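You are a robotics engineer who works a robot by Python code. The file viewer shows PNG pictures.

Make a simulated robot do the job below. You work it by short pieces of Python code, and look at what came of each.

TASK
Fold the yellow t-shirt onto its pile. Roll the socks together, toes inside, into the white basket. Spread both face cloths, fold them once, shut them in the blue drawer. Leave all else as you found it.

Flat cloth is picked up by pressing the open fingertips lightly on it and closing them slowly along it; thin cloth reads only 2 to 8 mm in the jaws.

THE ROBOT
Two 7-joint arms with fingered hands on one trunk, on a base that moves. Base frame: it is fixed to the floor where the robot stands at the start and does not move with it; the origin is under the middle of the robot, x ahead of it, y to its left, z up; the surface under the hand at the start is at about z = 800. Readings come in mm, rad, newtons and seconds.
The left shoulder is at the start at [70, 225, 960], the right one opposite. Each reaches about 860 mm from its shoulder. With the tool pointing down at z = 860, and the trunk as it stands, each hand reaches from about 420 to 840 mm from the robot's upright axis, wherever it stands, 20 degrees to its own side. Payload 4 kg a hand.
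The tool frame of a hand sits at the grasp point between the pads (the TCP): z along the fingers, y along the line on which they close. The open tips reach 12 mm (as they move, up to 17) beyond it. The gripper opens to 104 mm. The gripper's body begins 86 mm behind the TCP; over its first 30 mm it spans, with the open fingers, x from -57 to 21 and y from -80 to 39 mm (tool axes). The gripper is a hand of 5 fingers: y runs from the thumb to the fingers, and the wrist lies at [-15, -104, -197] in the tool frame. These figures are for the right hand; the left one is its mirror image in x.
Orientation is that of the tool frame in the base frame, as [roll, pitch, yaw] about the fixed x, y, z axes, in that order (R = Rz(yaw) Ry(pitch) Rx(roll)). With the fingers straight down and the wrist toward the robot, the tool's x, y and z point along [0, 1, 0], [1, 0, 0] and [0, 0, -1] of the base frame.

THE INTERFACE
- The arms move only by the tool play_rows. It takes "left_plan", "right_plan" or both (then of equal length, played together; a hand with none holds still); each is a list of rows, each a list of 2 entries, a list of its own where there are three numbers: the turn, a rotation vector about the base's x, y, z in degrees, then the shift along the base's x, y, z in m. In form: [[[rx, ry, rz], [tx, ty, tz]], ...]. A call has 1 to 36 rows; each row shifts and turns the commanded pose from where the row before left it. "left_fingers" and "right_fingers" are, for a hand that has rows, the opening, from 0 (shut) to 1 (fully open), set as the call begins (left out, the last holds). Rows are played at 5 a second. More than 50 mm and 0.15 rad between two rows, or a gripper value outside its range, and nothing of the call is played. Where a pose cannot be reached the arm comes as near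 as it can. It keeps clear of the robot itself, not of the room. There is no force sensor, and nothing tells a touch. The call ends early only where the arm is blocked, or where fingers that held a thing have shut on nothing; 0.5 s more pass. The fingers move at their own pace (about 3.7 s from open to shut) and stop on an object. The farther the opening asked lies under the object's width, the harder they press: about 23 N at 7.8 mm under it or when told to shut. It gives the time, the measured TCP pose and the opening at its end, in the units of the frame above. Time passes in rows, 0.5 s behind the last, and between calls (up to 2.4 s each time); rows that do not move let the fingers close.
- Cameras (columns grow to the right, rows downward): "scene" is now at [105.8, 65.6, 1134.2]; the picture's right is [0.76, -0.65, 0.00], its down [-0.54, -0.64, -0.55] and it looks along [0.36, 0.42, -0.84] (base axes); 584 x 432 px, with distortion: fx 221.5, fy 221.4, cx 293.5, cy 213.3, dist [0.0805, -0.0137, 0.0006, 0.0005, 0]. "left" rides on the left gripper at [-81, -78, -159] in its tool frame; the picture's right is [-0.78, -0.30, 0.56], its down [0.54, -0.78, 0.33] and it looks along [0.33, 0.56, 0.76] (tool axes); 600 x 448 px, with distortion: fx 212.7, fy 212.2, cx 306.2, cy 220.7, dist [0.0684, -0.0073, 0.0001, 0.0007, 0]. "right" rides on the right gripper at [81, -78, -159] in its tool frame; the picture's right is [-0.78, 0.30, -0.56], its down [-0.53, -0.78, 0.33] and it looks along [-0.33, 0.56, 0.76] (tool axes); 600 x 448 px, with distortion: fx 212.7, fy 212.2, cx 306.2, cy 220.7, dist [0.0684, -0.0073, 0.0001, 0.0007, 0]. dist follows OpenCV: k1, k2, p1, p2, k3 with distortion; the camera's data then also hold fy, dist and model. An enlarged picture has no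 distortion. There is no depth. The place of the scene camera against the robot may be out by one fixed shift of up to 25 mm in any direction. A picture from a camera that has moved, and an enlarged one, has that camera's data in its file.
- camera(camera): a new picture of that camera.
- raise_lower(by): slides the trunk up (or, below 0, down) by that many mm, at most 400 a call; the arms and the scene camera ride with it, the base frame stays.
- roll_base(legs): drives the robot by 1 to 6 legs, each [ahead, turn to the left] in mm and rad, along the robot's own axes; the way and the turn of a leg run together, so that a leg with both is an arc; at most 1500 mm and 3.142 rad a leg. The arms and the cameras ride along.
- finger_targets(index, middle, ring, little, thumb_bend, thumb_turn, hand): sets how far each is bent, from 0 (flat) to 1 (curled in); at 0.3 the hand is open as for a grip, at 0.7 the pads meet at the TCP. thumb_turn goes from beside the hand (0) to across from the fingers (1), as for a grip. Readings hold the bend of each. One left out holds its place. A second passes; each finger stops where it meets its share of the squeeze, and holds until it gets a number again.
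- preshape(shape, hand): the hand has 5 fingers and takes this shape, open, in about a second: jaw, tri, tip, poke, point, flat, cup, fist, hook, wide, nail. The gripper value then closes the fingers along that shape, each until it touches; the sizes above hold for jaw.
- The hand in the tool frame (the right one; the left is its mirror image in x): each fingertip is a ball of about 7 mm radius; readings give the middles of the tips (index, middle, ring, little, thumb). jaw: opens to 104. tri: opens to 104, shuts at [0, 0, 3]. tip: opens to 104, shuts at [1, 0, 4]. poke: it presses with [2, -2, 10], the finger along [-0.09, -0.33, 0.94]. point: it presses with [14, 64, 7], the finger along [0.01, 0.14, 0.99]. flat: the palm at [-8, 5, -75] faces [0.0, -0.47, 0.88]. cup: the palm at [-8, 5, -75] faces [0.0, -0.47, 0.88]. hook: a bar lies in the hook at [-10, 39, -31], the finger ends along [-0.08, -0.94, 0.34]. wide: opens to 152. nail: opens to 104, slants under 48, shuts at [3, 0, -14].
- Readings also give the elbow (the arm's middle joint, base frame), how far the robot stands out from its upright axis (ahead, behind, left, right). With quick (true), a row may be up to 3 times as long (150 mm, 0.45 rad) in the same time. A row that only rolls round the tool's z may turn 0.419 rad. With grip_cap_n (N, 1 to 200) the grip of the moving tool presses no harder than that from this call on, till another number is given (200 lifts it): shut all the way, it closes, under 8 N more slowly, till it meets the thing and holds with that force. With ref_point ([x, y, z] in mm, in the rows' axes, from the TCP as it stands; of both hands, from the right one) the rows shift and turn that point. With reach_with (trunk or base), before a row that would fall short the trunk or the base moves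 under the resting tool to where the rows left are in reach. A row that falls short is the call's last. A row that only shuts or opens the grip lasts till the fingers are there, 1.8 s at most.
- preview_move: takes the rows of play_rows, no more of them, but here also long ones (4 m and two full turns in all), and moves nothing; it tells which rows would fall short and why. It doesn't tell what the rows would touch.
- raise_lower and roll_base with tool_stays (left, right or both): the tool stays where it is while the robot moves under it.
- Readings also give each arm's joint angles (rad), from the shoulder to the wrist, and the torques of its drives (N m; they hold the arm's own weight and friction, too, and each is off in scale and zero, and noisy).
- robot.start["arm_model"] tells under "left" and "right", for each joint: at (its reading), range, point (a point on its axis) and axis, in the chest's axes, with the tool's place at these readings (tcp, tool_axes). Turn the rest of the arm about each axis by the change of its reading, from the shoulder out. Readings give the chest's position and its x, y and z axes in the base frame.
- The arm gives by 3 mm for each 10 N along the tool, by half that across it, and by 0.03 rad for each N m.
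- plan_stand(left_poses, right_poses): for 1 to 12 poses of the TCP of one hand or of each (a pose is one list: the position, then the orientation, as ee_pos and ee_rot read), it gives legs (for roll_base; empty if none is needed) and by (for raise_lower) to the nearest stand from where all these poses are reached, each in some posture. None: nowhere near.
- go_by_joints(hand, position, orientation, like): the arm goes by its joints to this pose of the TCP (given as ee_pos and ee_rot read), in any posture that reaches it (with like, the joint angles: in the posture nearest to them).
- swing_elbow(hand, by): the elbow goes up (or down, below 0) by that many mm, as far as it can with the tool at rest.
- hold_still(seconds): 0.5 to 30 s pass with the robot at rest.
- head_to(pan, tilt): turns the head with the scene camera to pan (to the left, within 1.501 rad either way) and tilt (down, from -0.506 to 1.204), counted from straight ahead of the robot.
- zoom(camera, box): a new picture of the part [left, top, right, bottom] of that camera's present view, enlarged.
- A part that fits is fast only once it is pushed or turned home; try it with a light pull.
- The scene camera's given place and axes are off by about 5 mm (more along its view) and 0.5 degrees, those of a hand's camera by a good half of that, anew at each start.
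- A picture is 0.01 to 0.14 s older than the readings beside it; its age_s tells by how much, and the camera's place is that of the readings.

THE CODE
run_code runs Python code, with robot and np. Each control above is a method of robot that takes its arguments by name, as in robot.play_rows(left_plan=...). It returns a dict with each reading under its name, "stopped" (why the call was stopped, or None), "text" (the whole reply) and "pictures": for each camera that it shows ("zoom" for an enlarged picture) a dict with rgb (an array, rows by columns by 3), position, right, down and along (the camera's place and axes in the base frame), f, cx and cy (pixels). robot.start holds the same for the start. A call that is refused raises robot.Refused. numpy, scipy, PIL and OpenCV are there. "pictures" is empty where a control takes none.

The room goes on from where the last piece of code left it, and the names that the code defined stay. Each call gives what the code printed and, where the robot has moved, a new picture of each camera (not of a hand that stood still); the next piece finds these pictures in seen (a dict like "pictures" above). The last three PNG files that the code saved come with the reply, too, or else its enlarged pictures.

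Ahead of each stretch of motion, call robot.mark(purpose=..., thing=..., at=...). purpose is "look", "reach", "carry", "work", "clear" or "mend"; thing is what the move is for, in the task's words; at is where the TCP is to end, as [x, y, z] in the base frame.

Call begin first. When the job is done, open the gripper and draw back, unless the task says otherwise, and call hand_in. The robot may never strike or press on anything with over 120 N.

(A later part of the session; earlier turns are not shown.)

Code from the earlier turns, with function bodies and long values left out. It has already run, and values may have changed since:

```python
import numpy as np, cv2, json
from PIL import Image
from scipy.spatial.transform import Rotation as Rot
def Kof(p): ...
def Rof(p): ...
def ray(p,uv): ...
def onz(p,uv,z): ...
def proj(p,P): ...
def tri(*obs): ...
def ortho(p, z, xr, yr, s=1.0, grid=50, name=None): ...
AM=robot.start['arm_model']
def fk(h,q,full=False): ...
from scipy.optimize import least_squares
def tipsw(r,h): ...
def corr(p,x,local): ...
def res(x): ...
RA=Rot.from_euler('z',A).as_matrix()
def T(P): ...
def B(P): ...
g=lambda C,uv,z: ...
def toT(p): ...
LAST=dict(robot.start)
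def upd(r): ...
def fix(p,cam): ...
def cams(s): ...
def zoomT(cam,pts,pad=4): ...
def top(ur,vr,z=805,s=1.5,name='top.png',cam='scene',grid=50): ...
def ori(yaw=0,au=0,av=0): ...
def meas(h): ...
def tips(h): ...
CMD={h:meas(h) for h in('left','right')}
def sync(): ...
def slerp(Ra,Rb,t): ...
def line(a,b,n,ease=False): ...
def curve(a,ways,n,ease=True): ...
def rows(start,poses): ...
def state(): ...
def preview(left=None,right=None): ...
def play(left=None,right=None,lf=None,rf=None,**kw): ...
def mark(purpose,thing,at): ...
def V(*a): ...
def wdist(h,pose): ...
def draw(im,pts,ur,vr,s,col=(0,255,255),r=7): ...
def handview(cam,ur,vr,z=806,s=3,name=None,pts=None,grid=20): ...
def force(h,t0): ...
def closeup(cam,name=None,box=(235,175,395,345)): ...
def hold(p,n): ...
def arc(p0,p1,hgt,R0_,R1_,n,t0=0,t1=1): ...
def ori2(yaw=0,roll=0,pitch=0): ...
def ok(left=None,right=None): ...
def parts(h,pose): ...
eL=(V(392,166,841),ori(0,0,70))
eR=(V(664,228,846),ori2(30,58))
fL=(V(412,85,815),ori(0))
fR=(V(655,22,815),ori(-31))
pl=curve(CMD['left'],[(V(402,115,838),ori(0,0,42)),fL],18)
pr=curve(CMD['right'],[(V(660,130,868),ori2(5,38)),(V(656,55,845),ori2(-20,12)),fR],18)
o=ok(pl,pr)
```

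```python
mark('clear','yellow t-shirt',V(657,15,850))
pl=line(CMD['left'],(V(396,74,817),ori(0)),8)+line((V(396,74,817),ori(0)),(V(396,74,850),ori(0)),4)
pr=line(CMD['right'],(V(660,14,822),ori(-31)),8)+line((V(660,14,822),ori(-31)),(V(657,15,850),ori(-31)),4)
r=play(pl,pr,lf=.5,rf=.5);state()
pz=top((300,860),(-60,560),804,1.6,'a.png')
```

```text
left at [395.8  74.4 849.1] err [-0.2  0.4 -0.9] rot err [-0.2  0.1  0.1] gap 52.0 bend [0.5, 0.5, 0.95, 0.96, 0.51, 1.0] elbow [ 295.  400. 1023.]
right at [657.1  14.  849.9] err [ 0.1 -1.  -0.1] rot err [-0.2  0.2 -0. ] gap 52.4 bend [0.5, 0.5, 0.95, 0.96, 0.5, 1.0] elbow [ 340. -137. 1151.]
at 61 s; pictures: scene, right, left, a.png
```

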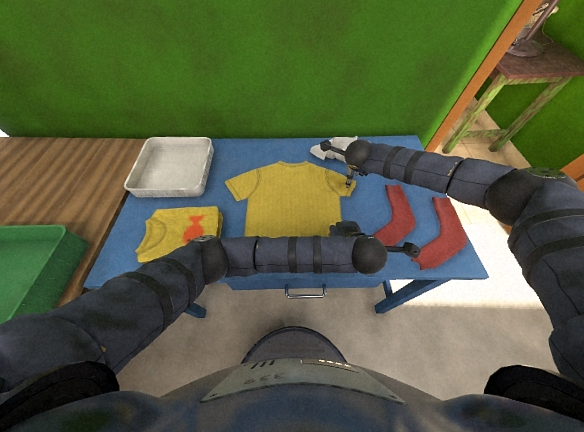

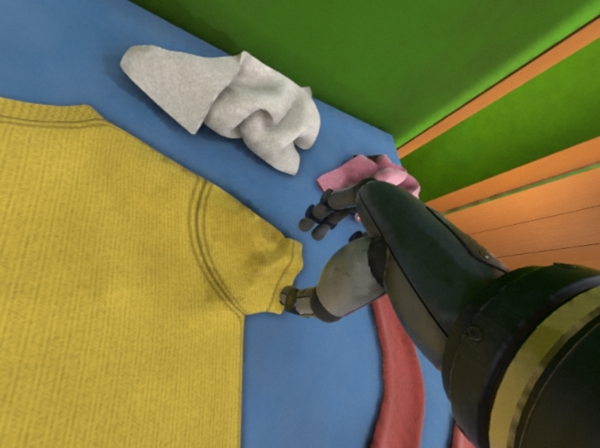

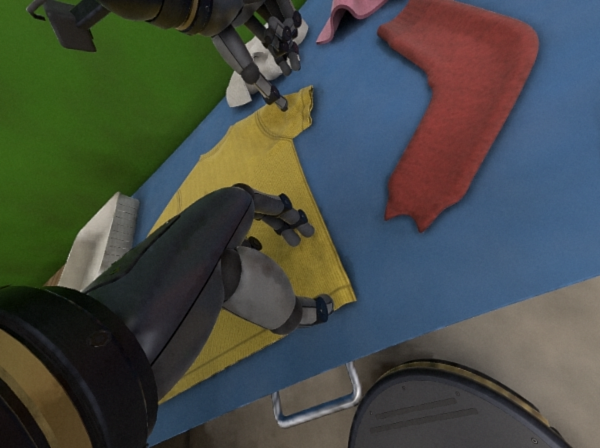

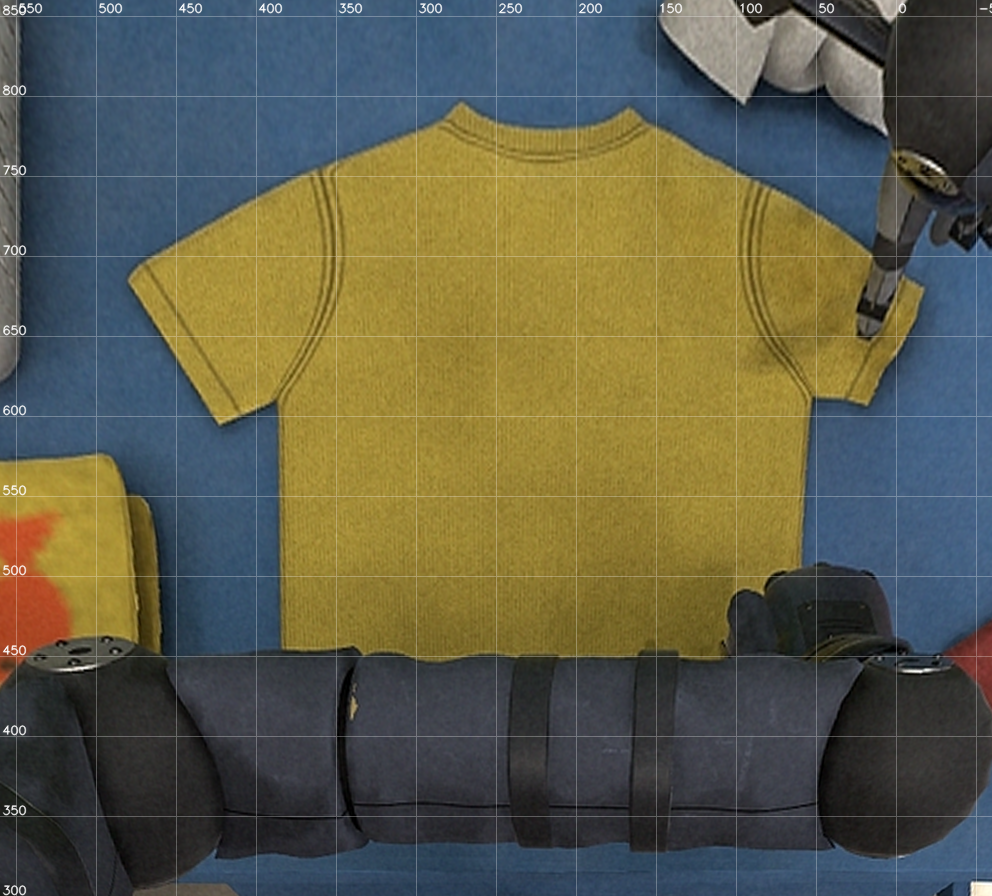

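```python
hL=(V(385,84,832),ori(-90));hR=(V(657,26,832),ori(64))
mark('reach','yellow t-shirt',hR[0])
pl=line(CMD['left'],hL,15,True);pr=line(CMD['right'],hR,15,True)
o=ok(pl,pr);print(o)
if o==['every row is in reach']:
    r=play(pl,pr,lf=.26,rf=.31);state()
    print(tips('left').round(1)[[0,1,4]],tips('right').round(1)[[0,1,4]])
    handview('left',(310,480),(10,180),z=804);handview('right',(580,750),(-50,120),z=804)
```

```text
['right hand would fall short: row 10, 11, 12, 13, 14, 15 (row 10: joint 7 at its end (1 is at the shoulder); short by 2.0 mm and 0.122 rad; another posture of the arm reac']
at 61 s; pictures: scene
```

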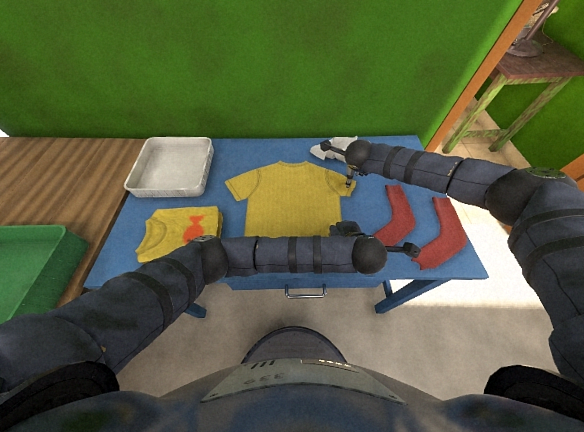

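```python
def chest():
    return T(LAST['chest position']),T(np.array(LAST['chest axes'])).T
def fkT(h,q,ch=None):
    C,Rc=ch or chest();P,R_,pts,axs=fk(h,q,True)
    return C+Rc@P,Rc@R_,pts@Rc.T+C,axs@Rc.T
RNG=np.array(AM['left']['range'])
def ik(h,pose,q0,w=0.01,ch=None,elbow=None):
    q0=np.clip(np.array(q0,float),RNG[:,0]+.02,RNG[:,1]-.02)
    def f(q):
        P,R_,pts,_=fkT(h,q,ch)
        r=[(P-pose[0])/10,Rot.from_matrix(R_@pose[1].T).as_rotvec()*30,w*(q-q0)]
        if elbow is not None: r.append((pts[3]-elbow)/2000)
        return np.concatenate(r)
    s=least_squares(f,q0,bounds=(RNG[:,0]+.01,RNG[:,1]-.01));return s.x,float(np.linalg.norm(s.fun[:6]))
q=np.array(LAST['right_joint angles']);print(q,LAST['left_joint angles'])
qf=q.copy();qf[4]+=np.pi;qf[5]*=-1;qf[6]+=np.pi
up=(V(640,15,905),ori(-20));q1,e=ik('right',up,q);print(q1.round(2),e)
tgt=(V(655,25,905),ori(64));q2,e=ik('right',tgt,qf);print(q2.round(2),e,fkT('right',q2)[2][3].round())
for t in np.linspace(0,1,9):
    P,R_,pts,_=fkT('right',q1*(1-t)+q2*t);print(P.round(),parts('right',(P,R_)),pts[3].round())
for p in[hR,(V(657,210,850),ori2(90,0,60)),(V(657,215,845),ori2(110,0,60))]:
    q2,e=ik('right',p,q2);print(q2.round(2),e)
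```

```text
[ 1.204  0.473 -1.637  1.229 -2.496  1.171 -1.567] [0.756, -0.082, -1.511, 1.6, 0.106, -1.702, 1.546]
[ 1.29  0.61 -1.63  1.47 -2.44  1.16 -1.71] 1.6081233508315893e-06
[ 1.05  0.5  -0.99  0.94  1.54 -1.12 -0.95] 2.416996794300233e-05 [ 321. -148. 1122.]
[640.  15. 905.] {'cam': array([ 594.,  118., 1064.]), 'wrist': array([ 506.,   48., 1146.])} [ 326. -178. 1181.]
[625. 121. 918.] {'cam': array([ 620.,  112., 1113.]), 'wrist': array([ 530.,   14., 1156.])} [ 327. -174. 1174.]
[651. 191. 998.] {'cam': array([ 656.,   68., 1149.]), 'wrist': array([ 545.,  -16., 1149.])} [ 327. -170. 1166.]
[ 715.  185. 1090.] {'cam': array([6.830e+02, 1.000e+00, 1.147e+03]), 'wrist': array([ 549.,  -34., 1134.])} [ 327. -166. 1159.]
[ 786.  106. 1134.] {'cam': array([ 685.,  -58., 1106.]), 'wrist': array([ 548.,  -37., 1124.])} [ 326. -162. 1152.]
[ 825.    4. 1099.] {'cam': array([ 657.,  -82., 1050.]), 'wrist': array([ 551.,  -36., 1128.])} [ 326. -159. 1145.]
[ 807.  -57. 1008.] {'cam': array([ 612.,  -65., 1013.]), 'wrist': array([ 564.,  -43., 1142.])} [ 324. -155. 1137.]
[740. -43. 924.] {'cam': array([ 571.,  -30., 1019.]), 'wrist': array([ 585.,  -67., 1152.])} [ 323. -151. 1130.]
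[655.  25. 905.] {'cam': array([ 548.,  -10., 1064.]), 'wrist': array([ 608., -105., 1146.])} [ 321. -148. 1122.]
[ 0.99  0.39 -0.98  0.71  1.56 -1.04 -1.15] 4.923810429404197e-06
[ 1.22 -0.39 -1.57  0.19  1.03 -1.38 -0.94] 6.949786948964955
[ 1.18 -0.39 -1.57  0.24  0.94 -1.31 -1.19] 4.509499142807326
at 61 s; pictures: none, as the robot has not moved
```

```python
mark('reach','yellow t-shirt',V(655,25,900))
pl=line(CMD['left'],(V(385,84,850),ori(-90)),14,True);pr=line(CMD['right'],(V(650,20,900),ori(10)),14,True)
o=ok(pl,pr);print(o)
r=play(pl,pr,lf=.26,rf=.31)
r=upd(robot.roll_base(legs=[[90,0]],tool_stays='both'));print(T(LAST['robot x, y, heading'][:2]+[0]),LAST['robot x, y, heading'],LAST['stands out']);state()
sync()
q=np.array(LAST['right_joint angles']);qf=q.copy();qf[4]+=np.pi;qf[5]*=-1;qf[6]+=np.pi
tgt=(V(655,25,900),ori(64));q2,e=ik('right',tgt,qf);print(q,q2.round(2),e,fkT('right',q2)[2][3].round())
q3=q2
for p in[hR,(V(657,210,850),ori2(90,0,60)),(V(657,215,845),ori2(110,0,60))]:
    q3,e=ik('right',p,q3);print(q3.round(2),e,wdist('right',p))
```

```text
['every row is in reach']
[ 85.78277138 224.26173578   0.        ] [-10.0, 239.9, 0.381] [630.0, 270.0, 330.0, 530.0]
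left at [383.3  83.9 849.7] err [-1.7 -0.1 -0.3] rot err [ 0.1 -0.1  0. ] gap 27.1 bend [0.59, 0.59, 0.95, 0.96, 0.59, 1.0] elbow [ 447.  490. 1102.]
right at [648.4  17.9 900.2] err [-1.6 -2.1  0.2] rot err [-0.2 -0.2 -0.3] gap 33.1 bend [0.58, 0.58, 0.95, 0.96, 0.56, 1.0] elbow [ 361. -244. 1191.]
[ 1.274  0.866 -1.693  1.794 -2.435  0.881 -2.066] [ 1.05  0.8  -1.28  1.44  1.63 -0.9  -0.69] 2.0640028529788187e-05 [ 357. -230. 1145.]
[ 0.96  0.73 -1.29  1.3   1.64 -0.81 -0.82] 2.039134887895712e-06 509
[ 1.17 -0.39 -1.57  0.32  1.   -1.51 -0.8 ] 1.4763841530319377 653
[ 1.15 -0.32 -1.64  0.54  0.96 -1.49 -0.96] 3.4795287401685083e-06 616
at 66 s; pictures: scene, right, left
```

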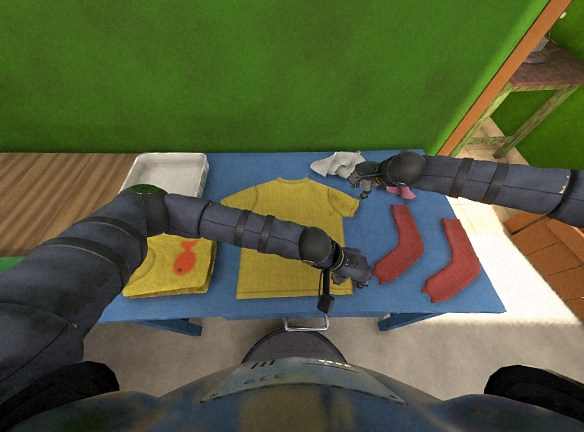

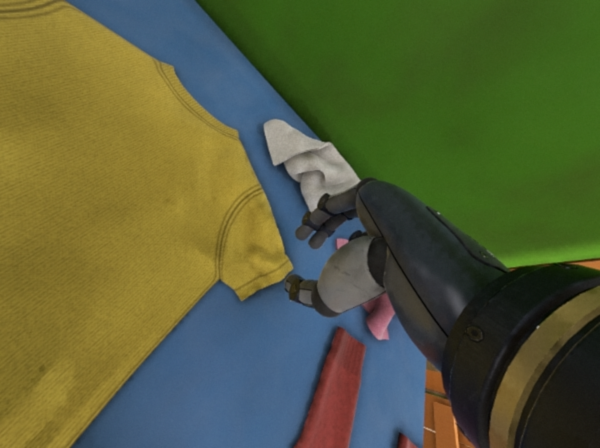

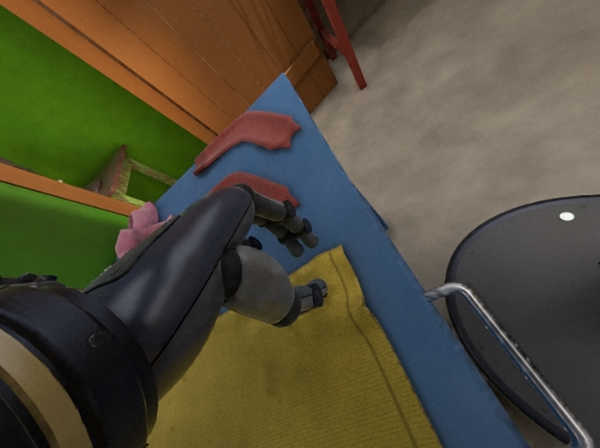

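```python
def goj(h,pose,like=None):
    kw=dict(hand=h,position=[float(v) for v in B(pose[0])],orientation=[float(v) for v in Rot.from_matrix(RA@pose[1]).as_euler('xyz')])
    if like is not None: kw['like']=[float(v) for v in like]
    r=upd(robot.go_by_joints(**kw));CMD[h]=(np.array(pose[0],float),pose[1]);return r
try:
    r=goj('right',tgt,q2);print(r['text'][:200]);state();print(LAST['right_joint angles'])
except robot.Refused as e: print('refused',e)
```

```text
clock: 72.1
left_ee_pos: [319.0, 228.8, 849.6]
left_ee_rot: [-3.14, 0.0, 0.407]
left_finger_gap: 27.1
left_shape: tri
left_bend: [0.59, 0.59, 0.95, 0.96, 0.59, 1.0]
left_fingertips: [[-8.7, 21.0, 3.8]
left at [383.5  83.8 849.6] err [ 0.2 -0.1 -0.1] rot err [-0.   0.1  0. ] gap 27.1 bend [0.59, 0.59, 0.95, 0.96, 0.59, 1.0] elbow [ 447.  490. 1102.]
right at [654.9  24.9 899.6] err [-0.1 -0.1 -0.4] rot err [ 0.1 -0.  -0.1] gap 33.3 bend [0.58, 0.58, 0.95, 0.96, 0.56, 1.0] elbow [ 355. -228. 1137.]
[1.019, 0.798, -1.223, 1.449, 1.599, -0.925, -0.688]
at 72 s; pictures: scene, right
```

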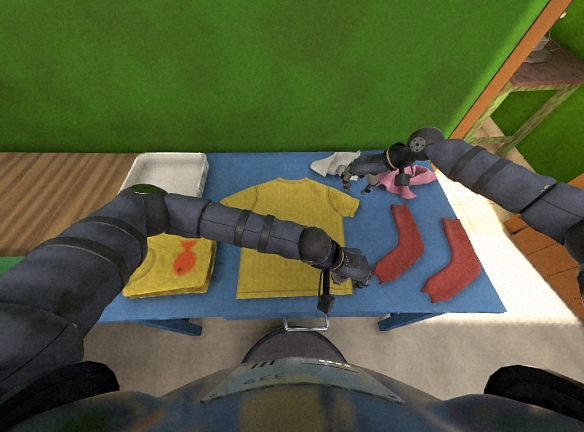

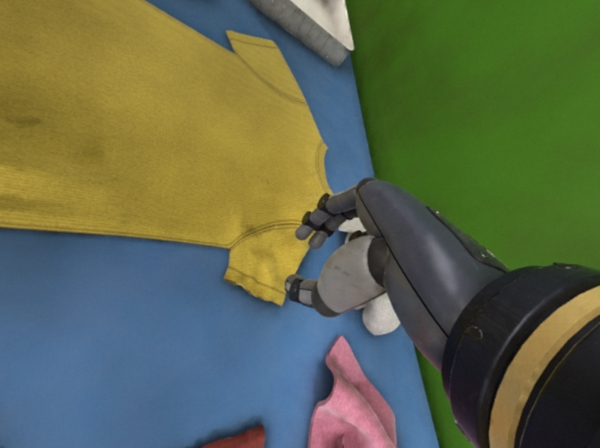

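```python
handview('left',(310,480),(10,180),z=804);handview('right',(580,750),(-50,120),z=804);pz=top((300,860),(-60,560),804,1.6,'a.png')
```

```text
at 72 s; pictures: left.png, right.png, a.png
```

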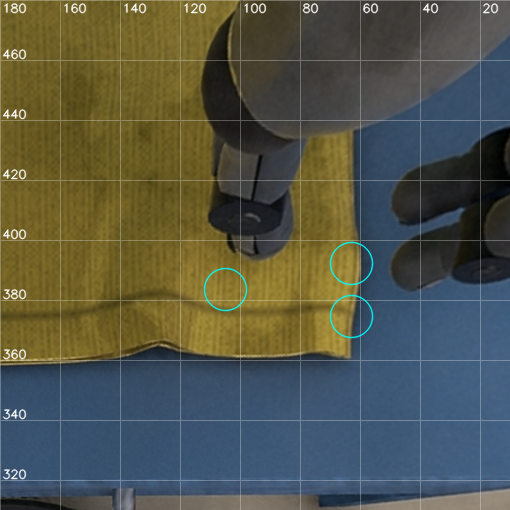

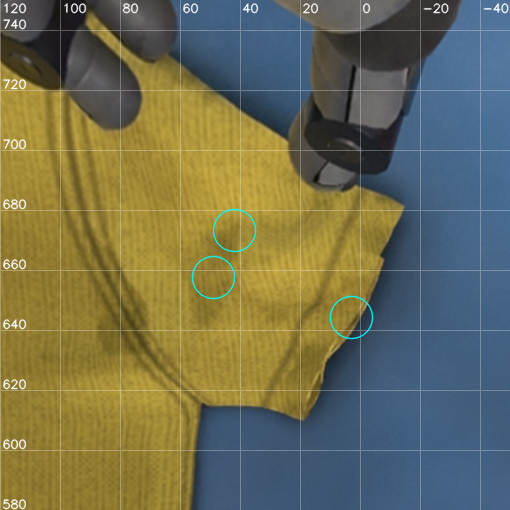

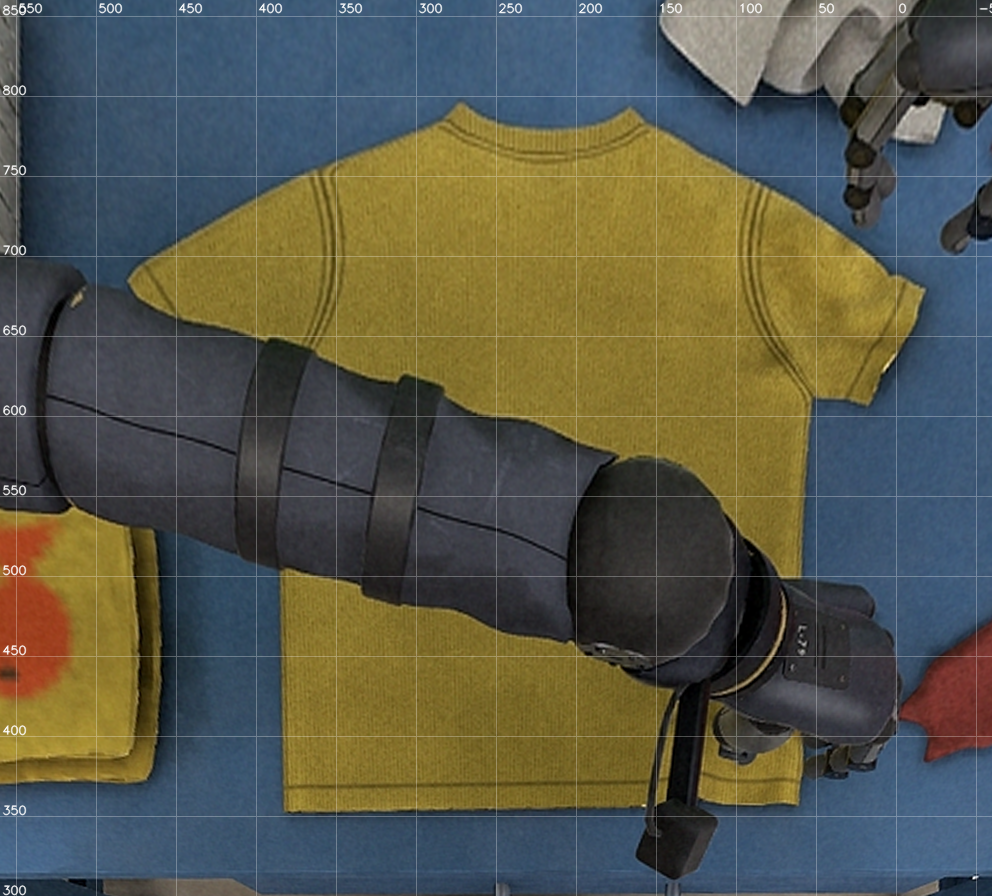

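```python
gL=(V(396,83,811.5),ori(-90));gR=(V(659,29,811.5),ori(64))
mark('reach','yellow t-shirt',gR[0])
r=play(curve(CMD['left'],[(gL[0]+V(0,0,15),gL[1]),gL],9),curve(CMD['right'],[(gR[0]+V(0,0,25),gR[1]),gR],9),lf=.22);state()
print(tips('left').round(1)[[0,1,4]],tips('right').round(1)[[0,1,4]])
mark('work','yellow t-shirt',gR[0])
gL2=(gL[0]+V(0,11,0),gL[1]);gR2=(gR[0]+V(6,13,0),gR[1])
r=play(line(gL,gL2,4)+hold(gL2,4),line(gR,gR2,6)+hold(gR2,2),lf=0,rf=0);state()
print(tips('left').round(1)[[0,1,4]],tips('right').round(1)[[0,1,4]])
closeup('left',box=(220,180,380,340));closeup('right',box=(220,180,380,340));pz=top((300,860),(-60,560),804,1.6,'a.png')
```

```text
left at [396.2  82.9 813.4] err [ 0.2 -0.1  1.9] rot err [ 0.1 -0.1  0. ] gap 22.5 bend [0.61, 0.61, 0.95, 0.96, 0.62, 1.0] elbow [ 441.  486. 1089.]
right at [659.1  28.9 813.4] err [ 0.1 -0.1  1.9] rot err [ 0.1 -0.3 -0. ] gap 33.4 bend [0.58, 0.59, 0.95, 0.96, 0.56, 1.0] elbow [ 356. -199. 1097.]
[[388.5  63.4 809.7]
 [405.   64.7 809. ]
 [396.3 103.2 810.7]] [[661.8  53.1 808.8]
 [677.   44.1 810.3]
 [648.5   7.1 810.8]]
left at [394.5  92.9 813.8] err [-1.5 -1.1  2.3] rot err [-0.1 -0.1 -0.1] gap 0.0 bend [0.7, 0.7, 0.98, 0.99, 0.7, 1.0] elbow [ 439.  497. 1090.]
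right at [665.7  41.9 814.4] err [ 0.7 -0.1  2.9] rot err [ 0.1 -0.3 -0.1] gap 0.0 bend [0.7, 0.71, 0.97, 0.98, 0.7, 1.0] elbow [ 366. -190. 1099.]
[[390.8  87.7 809.7]
 [404.   88.9 808.5]
 [397.4  99.9 809.8]] [[656.5  47.2 810.1]
 [673.6  42.2 810.4]
 [660.7  32.1 810. ]]
at 77 s; pictures: scene, right, left, left.png, right.png, a.png
```

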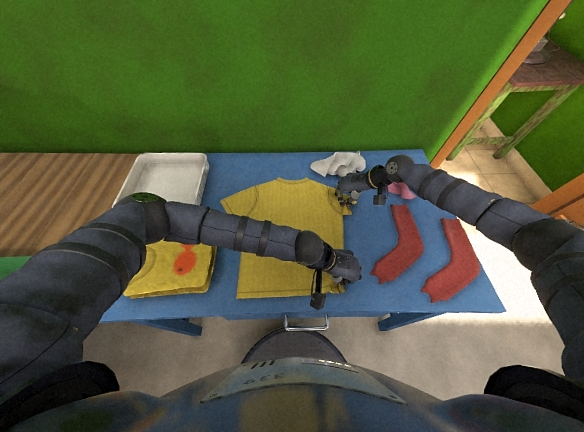

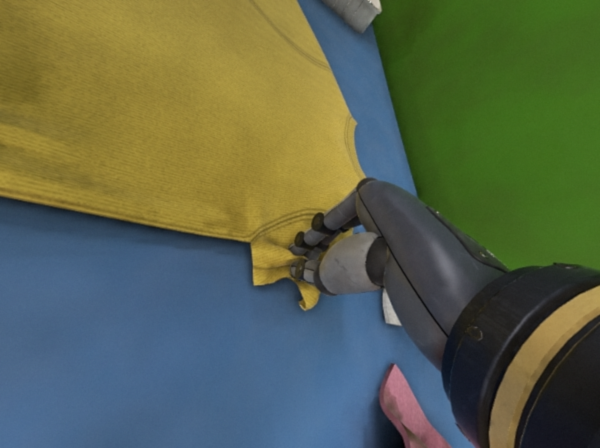

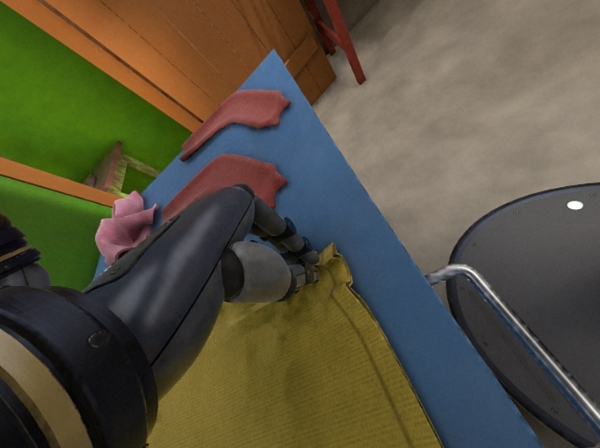

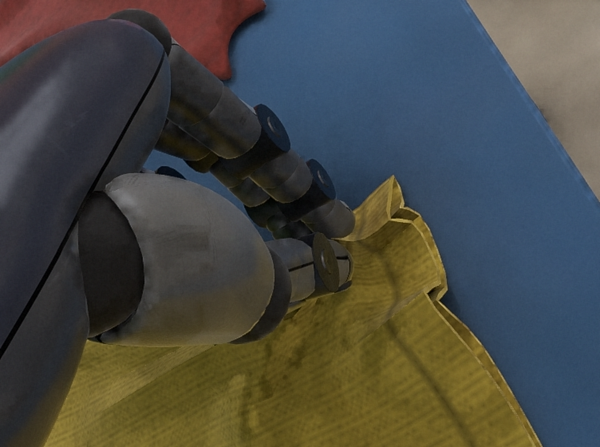

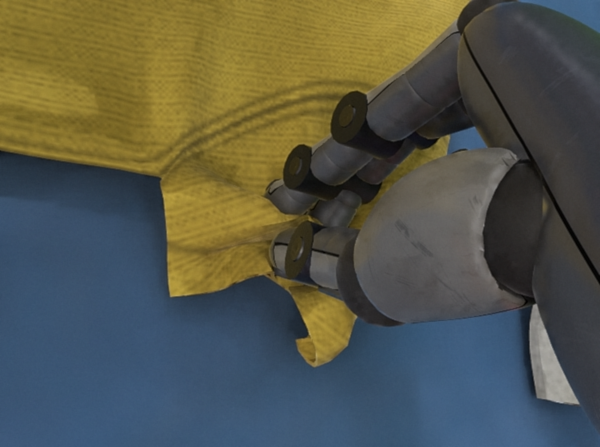

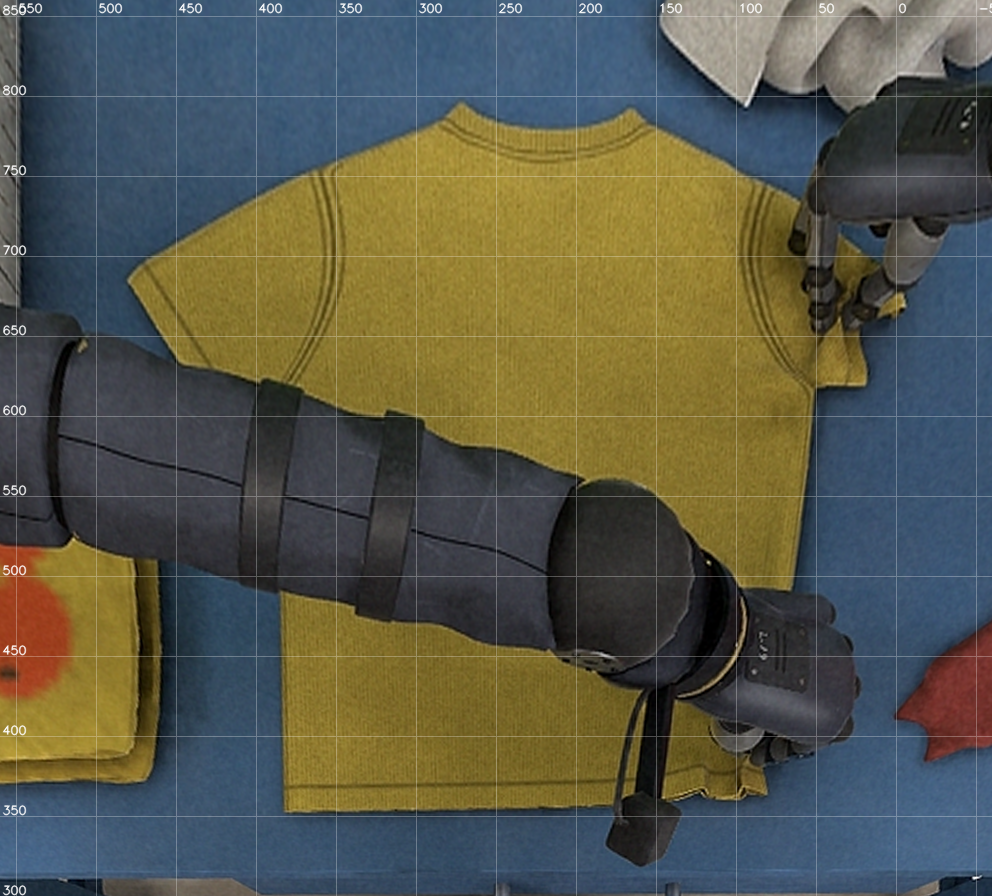

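```python
mL=(V(396,118,834),ori2(-90,0,-18));mR=(V(665,95,856),ori2(80,0,20))
eL=(V(396,160,828),ori2(-90,0,-40));eR=(V(664,205,842),ori2(108,0,50))
pl=curve(CMD['left'],[(V(396,98,824),ori2(-90,0,-6)),mL,eL],18);pr=curve(CMD['right'],[(V(665,55,833),ori2(68,0,5)),mR,(V(664,160,858),ori2(96,0,38)),eR],18)
print(ok(pl,pr),parts('left',eL),parts('right',eR))
mark('work','yellow t-shirt',eR[0])
r=play(pl[:8],pr[:8]);state()
closeup('left',box=(200,160,420,380));closeup('right',box=(200,160,420,380));pz=top((300,860),(-60,560),804,1.6,'a.png')
```

```text
['every row is in reach'] {'cam': array([315., 322., 900.]), 'wrist': array([411., 420., 925.])} {'cam': array([ 565.,  248., 1004.]), 'wrist': array([ 648.,  301., 1102.])}
left at [395.6 117.3 834.1] err [-0.4  0.7  0.2] rot err [-0.2  0.3  0. ] gap 0.0 bend [0.7, 0.7, 1.0, 1.0, 0.7, 1.0] elbow [ 410.  572. 1083.]
right at [665.4 102.8 856.5] err [0.5 0.3 0. ] rot err [-0.  -0.1  0.2] gap 0.0 bend [0.7, 0.7, 1.0, 1.0, 0.7, 1.0] elbow [ 436. -110. 1139.]
at 79 s; pictures: scene, right, left, left.png, right.png, a.png
```

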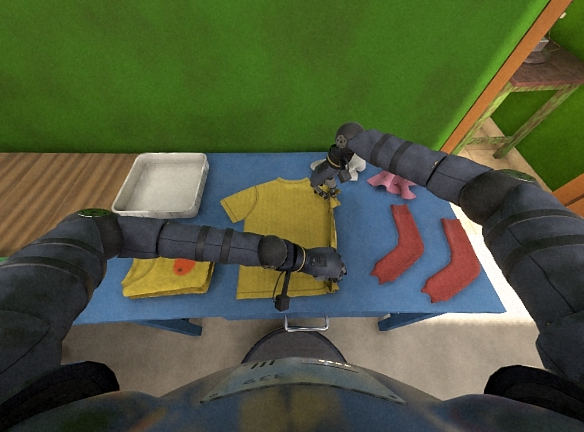

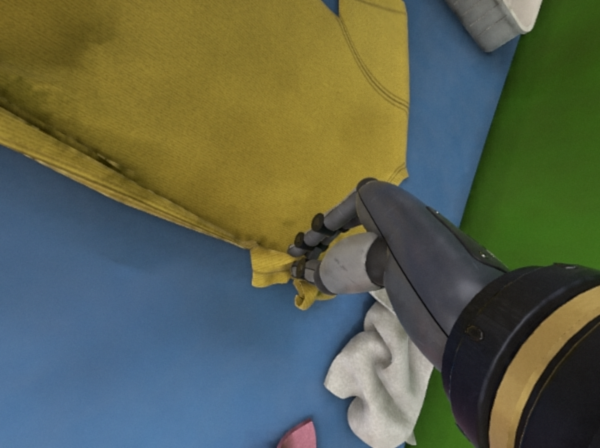

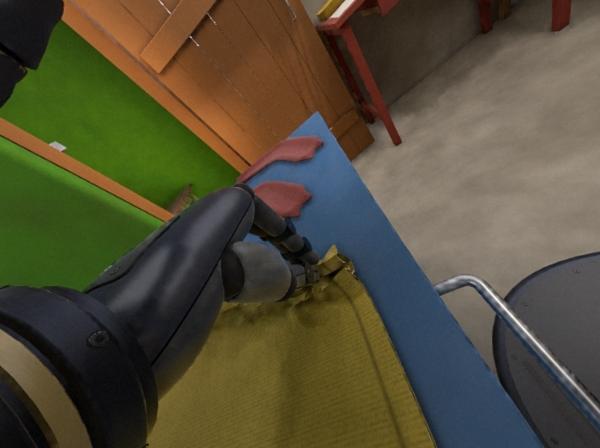

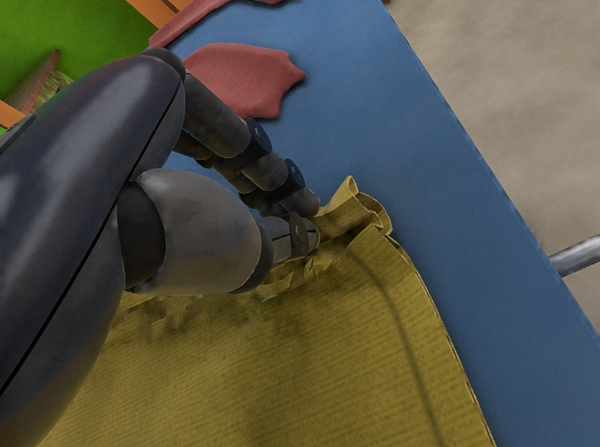

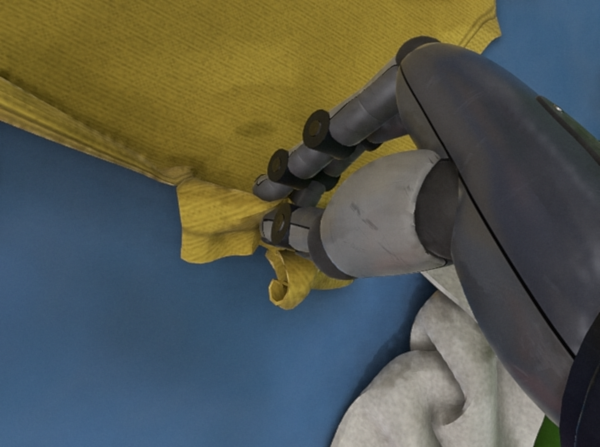

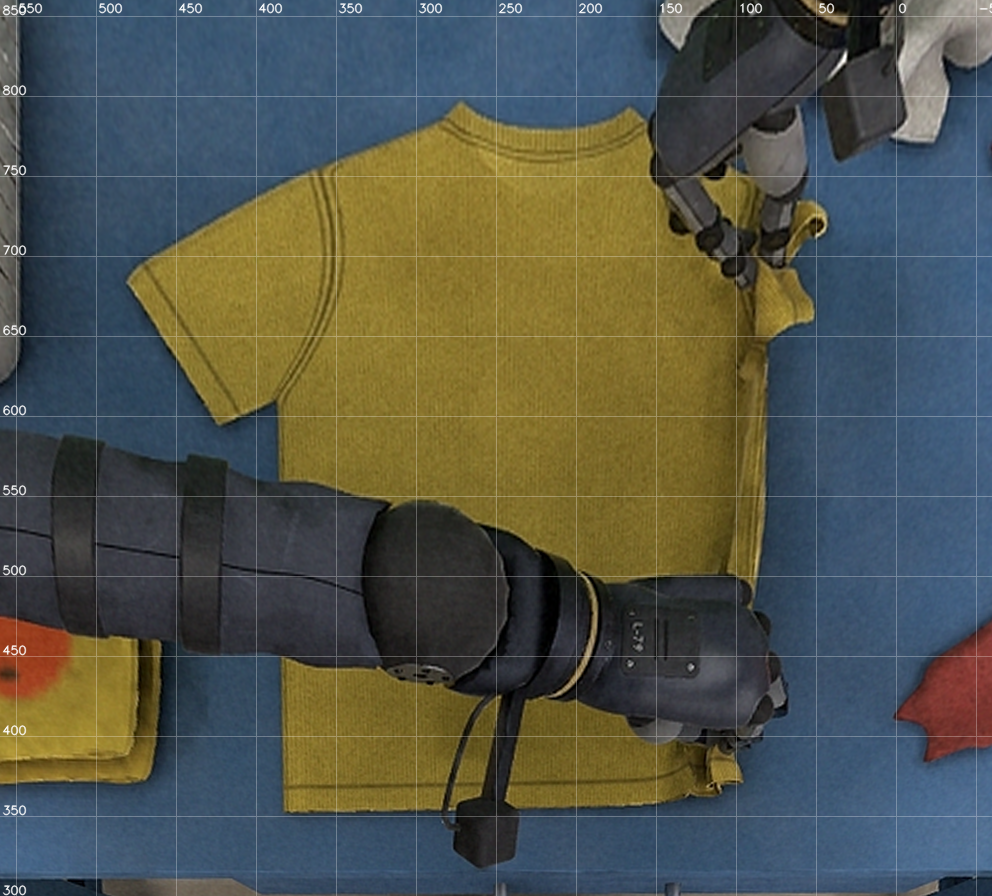

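```python
eL=(V(394,165,836),ori2(-90,0,-44));eR=(V(664,200,848),ori2(108,0,56))
pl=curve(CMD['left'],[(V(395,140,841),ori2(-90,0,-36)),eL],11);pr=curve(CMD['right'],[(V(664,152,864),ori2(96,0,43)),eR],11)
o=ok(pl,pr);print(o,parts('left',eL),parts('right',eR))
if o==['every row is in reach']:
    r=play(pl,pr);state()
    closeup('left',box=(200,160,420,380));closeup('right',box=(140,130,420,380));pz=top((300,860),(-60,560),804,1.6,'a.png')
```

```text
['every row is in reach'] {'cam': array([313., 332., 896.]), 'wrist': array([409., 431., 914.])} {'cam': array([ 560.,  259., 1002.]), 'wrist': array([ 640.,  322., 1096.])}
left at [394.3 165.4 836. ] err [0.3 0.4 0. ] rot err [ 0.  -0.  -0.1] gap 0.0 bend [0.7, 0.71, 1.0, 1.0, 0.7, 1.0] elbow [ 385.  625. 1092.]
right at [663.7 199.9 847.2] err [-0.3 -0.1 -0.8] rot err [ 0.1 -0.1 -0.1] gap 0.0 bend [0.7, 0.71, 1.0, 1.0, 0.7, 1.0] elbow [ 445.   88. 1142.]
at 82 s; pictures: scene, right, left, left.png, right.png, a.png
```

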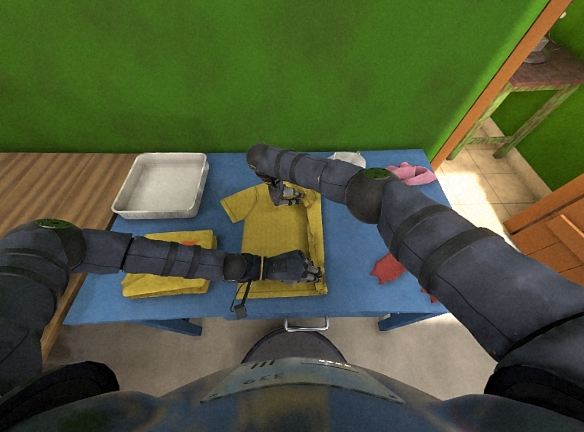

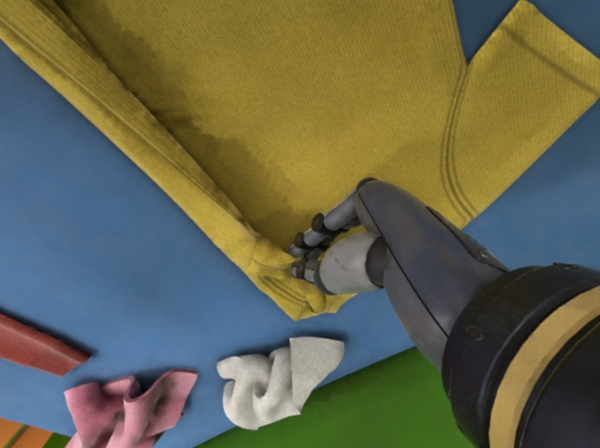

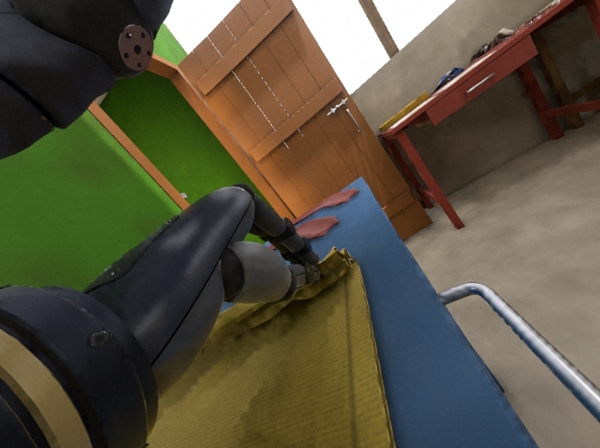

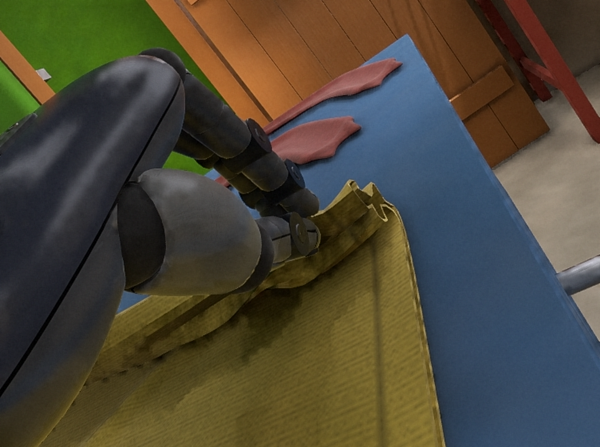

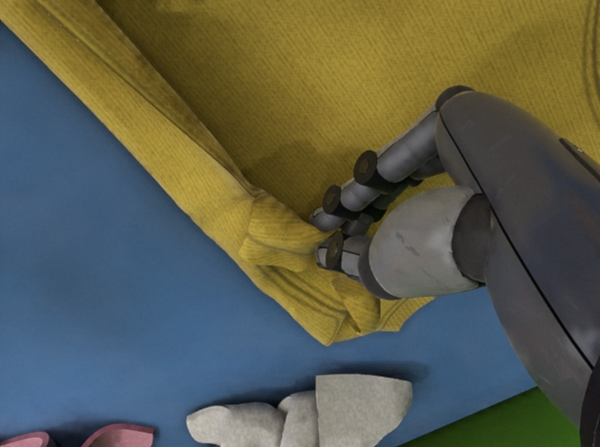

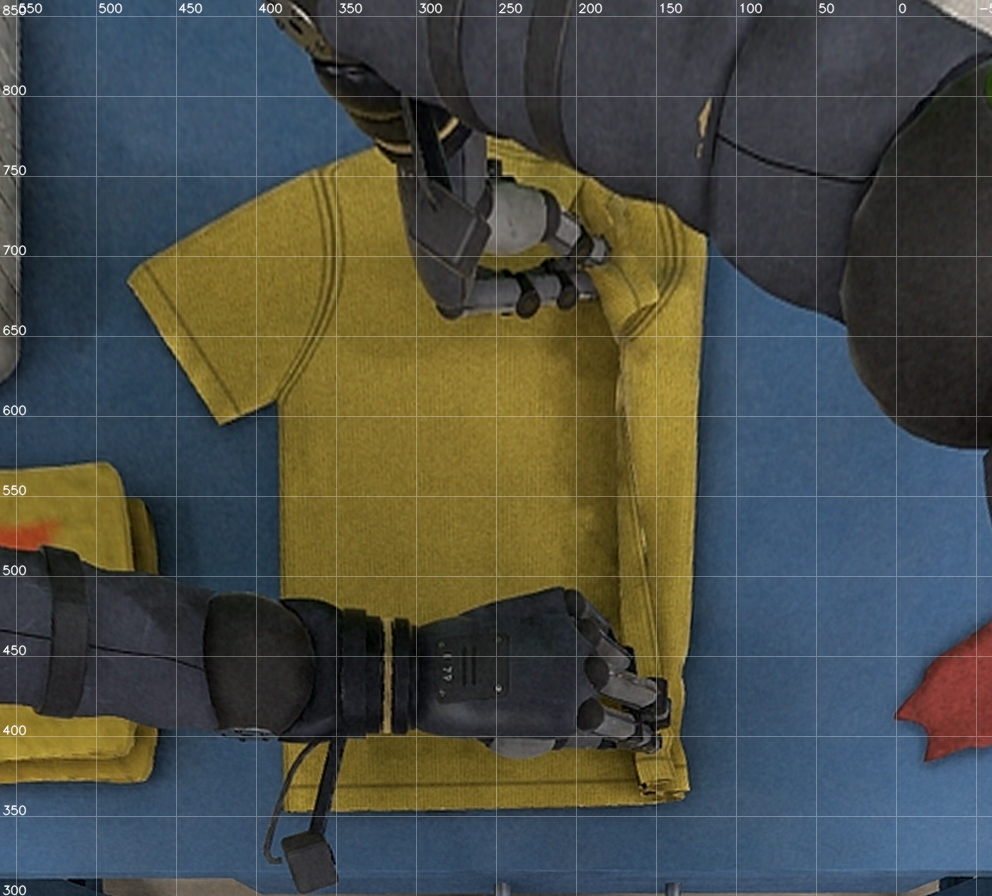

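```python
eL=(V(392,178,833),ori2(-90,0,-46));eR=(V(664,228,842),ori2(112,0,56))
xL=(V(392,235,875),ori2(-90,0,-35));xR=(V(655,275,885),ori2(112,0,35))
pl1=line(CMD['left'],eL,4);pr1=line(CMD['right'],eR,4)
pl2=curve(eL,[(V(392,186,835),eL[1]),(V(392,212,848),ori2(-90,0,-43)),xL],10);pr2=curve(eR,[(V(663,235,845),ori2(113,0,53)),(V(660,256,860),ori2(113,0,45)),xR],10)
o=ok(pl1+pl2,pr1+pr2);print(o,parts('left',eL),parts('left',xL))
if o==['every row is in reach']:
    r=play(pl1,pr1)
    mark('clear','yellow t-shirt',xR[0])
    r=play(hold(eL,2)+pl2,hold(eR,2)+pr2,lf=.24,rf=.3);state()
    pz=top((300,860),(-60,560),804,1.6,'a.png')
```

```text
['every row is in reach'] {'cam': array([311., 347., 887.]), 'wrist': array([407., 447., 902.])} {'cam': array([311., 390., 961.]), 'wrist': array([407., 485., 994.])}
left at [392.1 235.8 874.7] err [ 0.1  0.8 -0.3] rot err [-0.3 -0.   0.3] gap 25.9 bend [0.6, 0.6, 0.95, 0.96, 0.6, 1.0] elbow [ 373.  682. 1161.]
right at [655.2 274.3 885.5] err [ 0.2 -0.7  0.5] rot err [-0.2 -0.1 -0.1] gap 31.9 bend [0.58, 0.58, 0.95, 0.96, 0.58, 1.0] elbow [ 453.   78. 1156.]
at 87 s; pictures: scene, right, left, a.png
```

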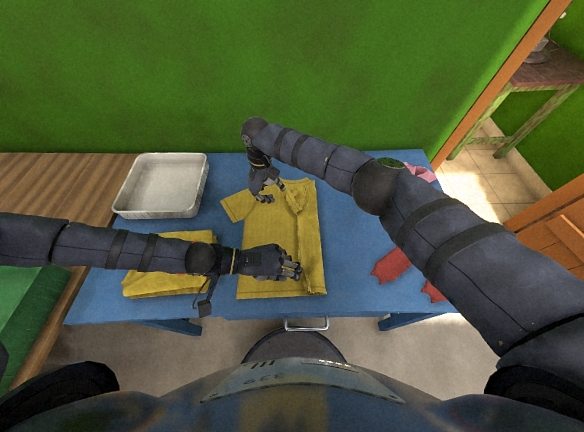

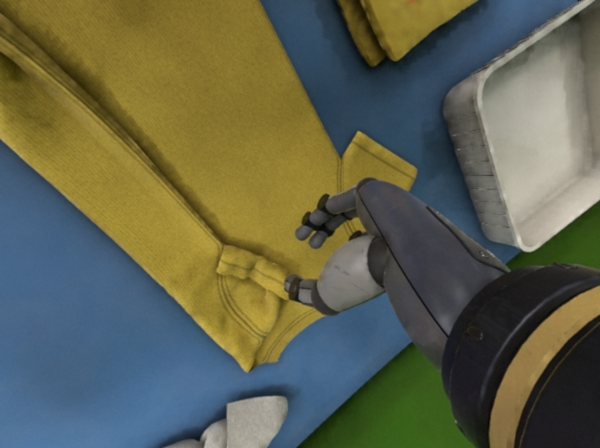

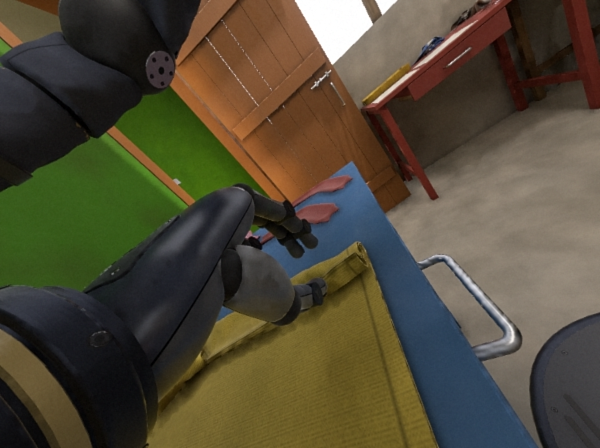

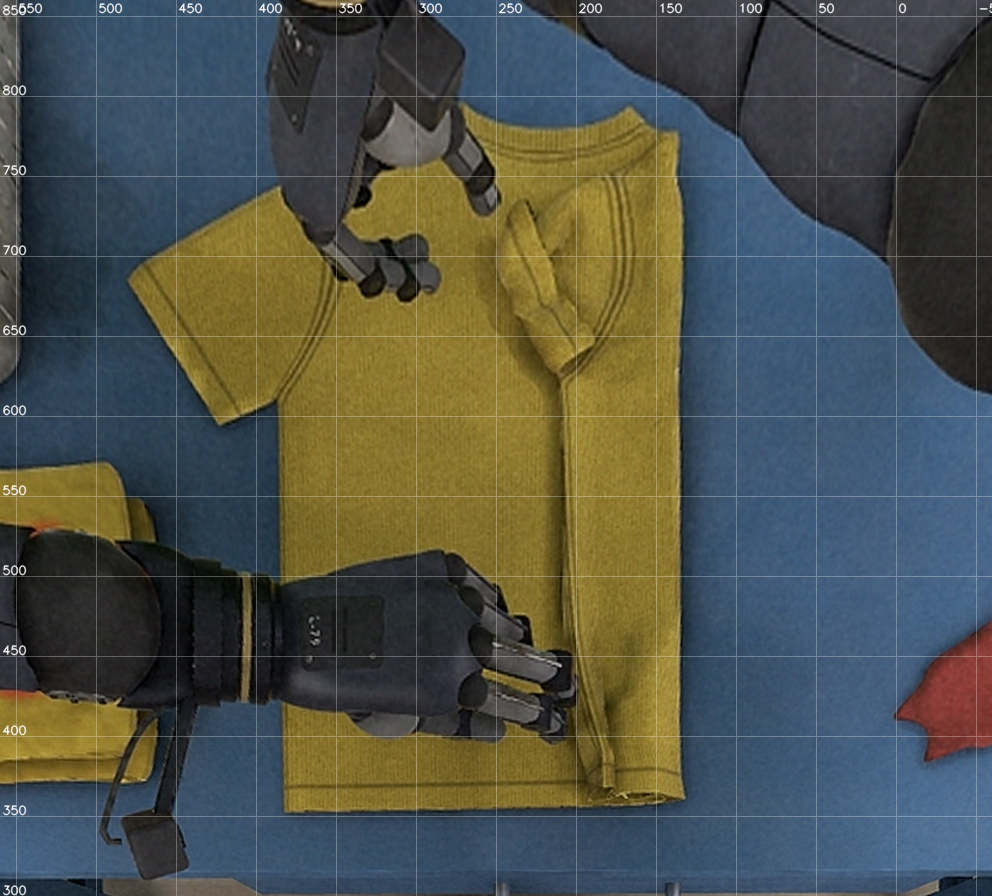

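```python
closeup('right','a.png',box=(170,200,350,390));closeup('left','b.png',box=(200,210,420,380))
p=zoomT('scene',[V(340,100,800),V(480,260,800),V(340,260,800),V(480,100,800)]);Image.fromarray(p['rgb']).save('c.png')
```

```text
at 87 s; pictures: a.png, b.png, c.png
```

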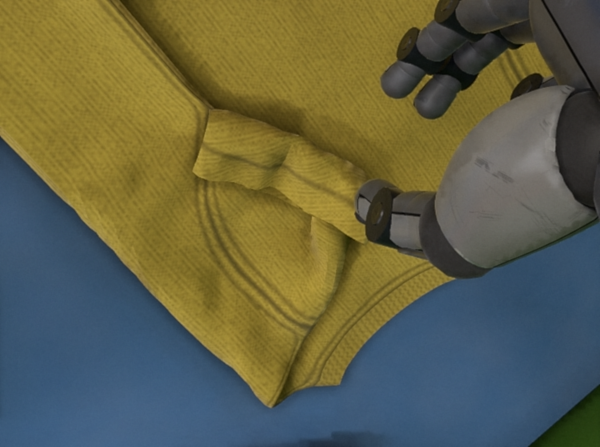

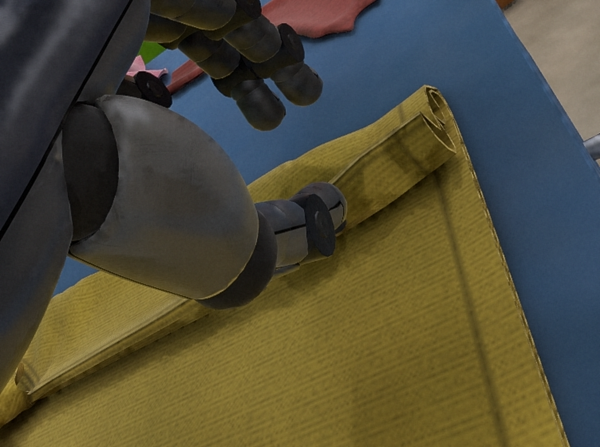

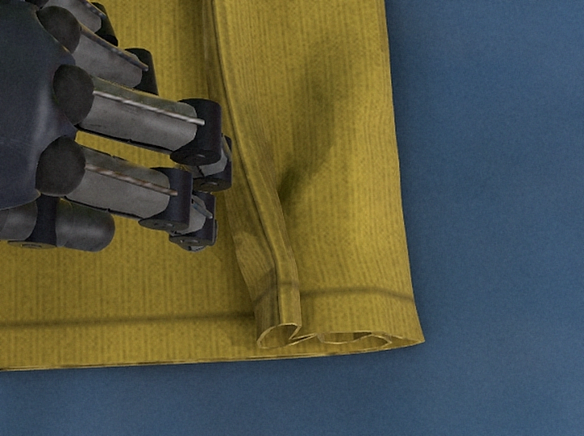

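```python
def at_tip(P,R_,t): return (np.array(P,float)-R_@np.array(t,float),R_)
RL=ori2(-90,0,12);RR=ori2(108,0,25);tL=(0,20,4);tR=(0,23,4)
sL0=at_tip((382,158,819),RL,tL);sL1=at_tip((382,225,815),RL,tL);sL2=at_tip((390,250,840),RL,tL)
sR0=at_tip((686,186,819),RR,tR);sR1=at_tip((658,272,816),RR,tR);sR2=at_tip((645,290,842),RR,tR)
pl1=curve(CMD['left'],[(sL0[0]+V(0,12,30),ori2(-90,0,3)),sL0],10);pr1=curve(CMD['right'],[(sR0[0]+V(-4,15,30),ori2(109,0,27)),sR0],10)
pl2=curve(sL0,[sL1,sL2],12);pr2=curve(sR0,[sR1,sR2],12)
o=ok(pl1+pl2,pr1+pr2);print(o)
if o==['every row is in reach']:
    mark('work','yellow t-shirt',sR2[0])
    r=play(pl1+pl2,pr1+pr2);state()
    pz=top((300,860),(-60,560),804,1.6,'a.png')
```

```text
['every row is in reach']
left at [390.4 268.8 847.6] err [ 0.4  0.1 -0.5] rot err [-0.1 -0.  -0. ] gap 25.9 bend [0.6, 0.6, 0.95, 0.96, 0.6, 1.0] elbow [ 442.  609. 1195.]
right at [650.6 269.9 855.6] err [-0.3 -1.9  0.3] rot err [-0.  -0.2  0.2] gap 31.9 bend [0.58, 0.58, 0.95, 0.96, 0.58, 1.0] elbow [ 453.   48. 1139.]
at 92 s; pictures: scene, right, left, a.png
```

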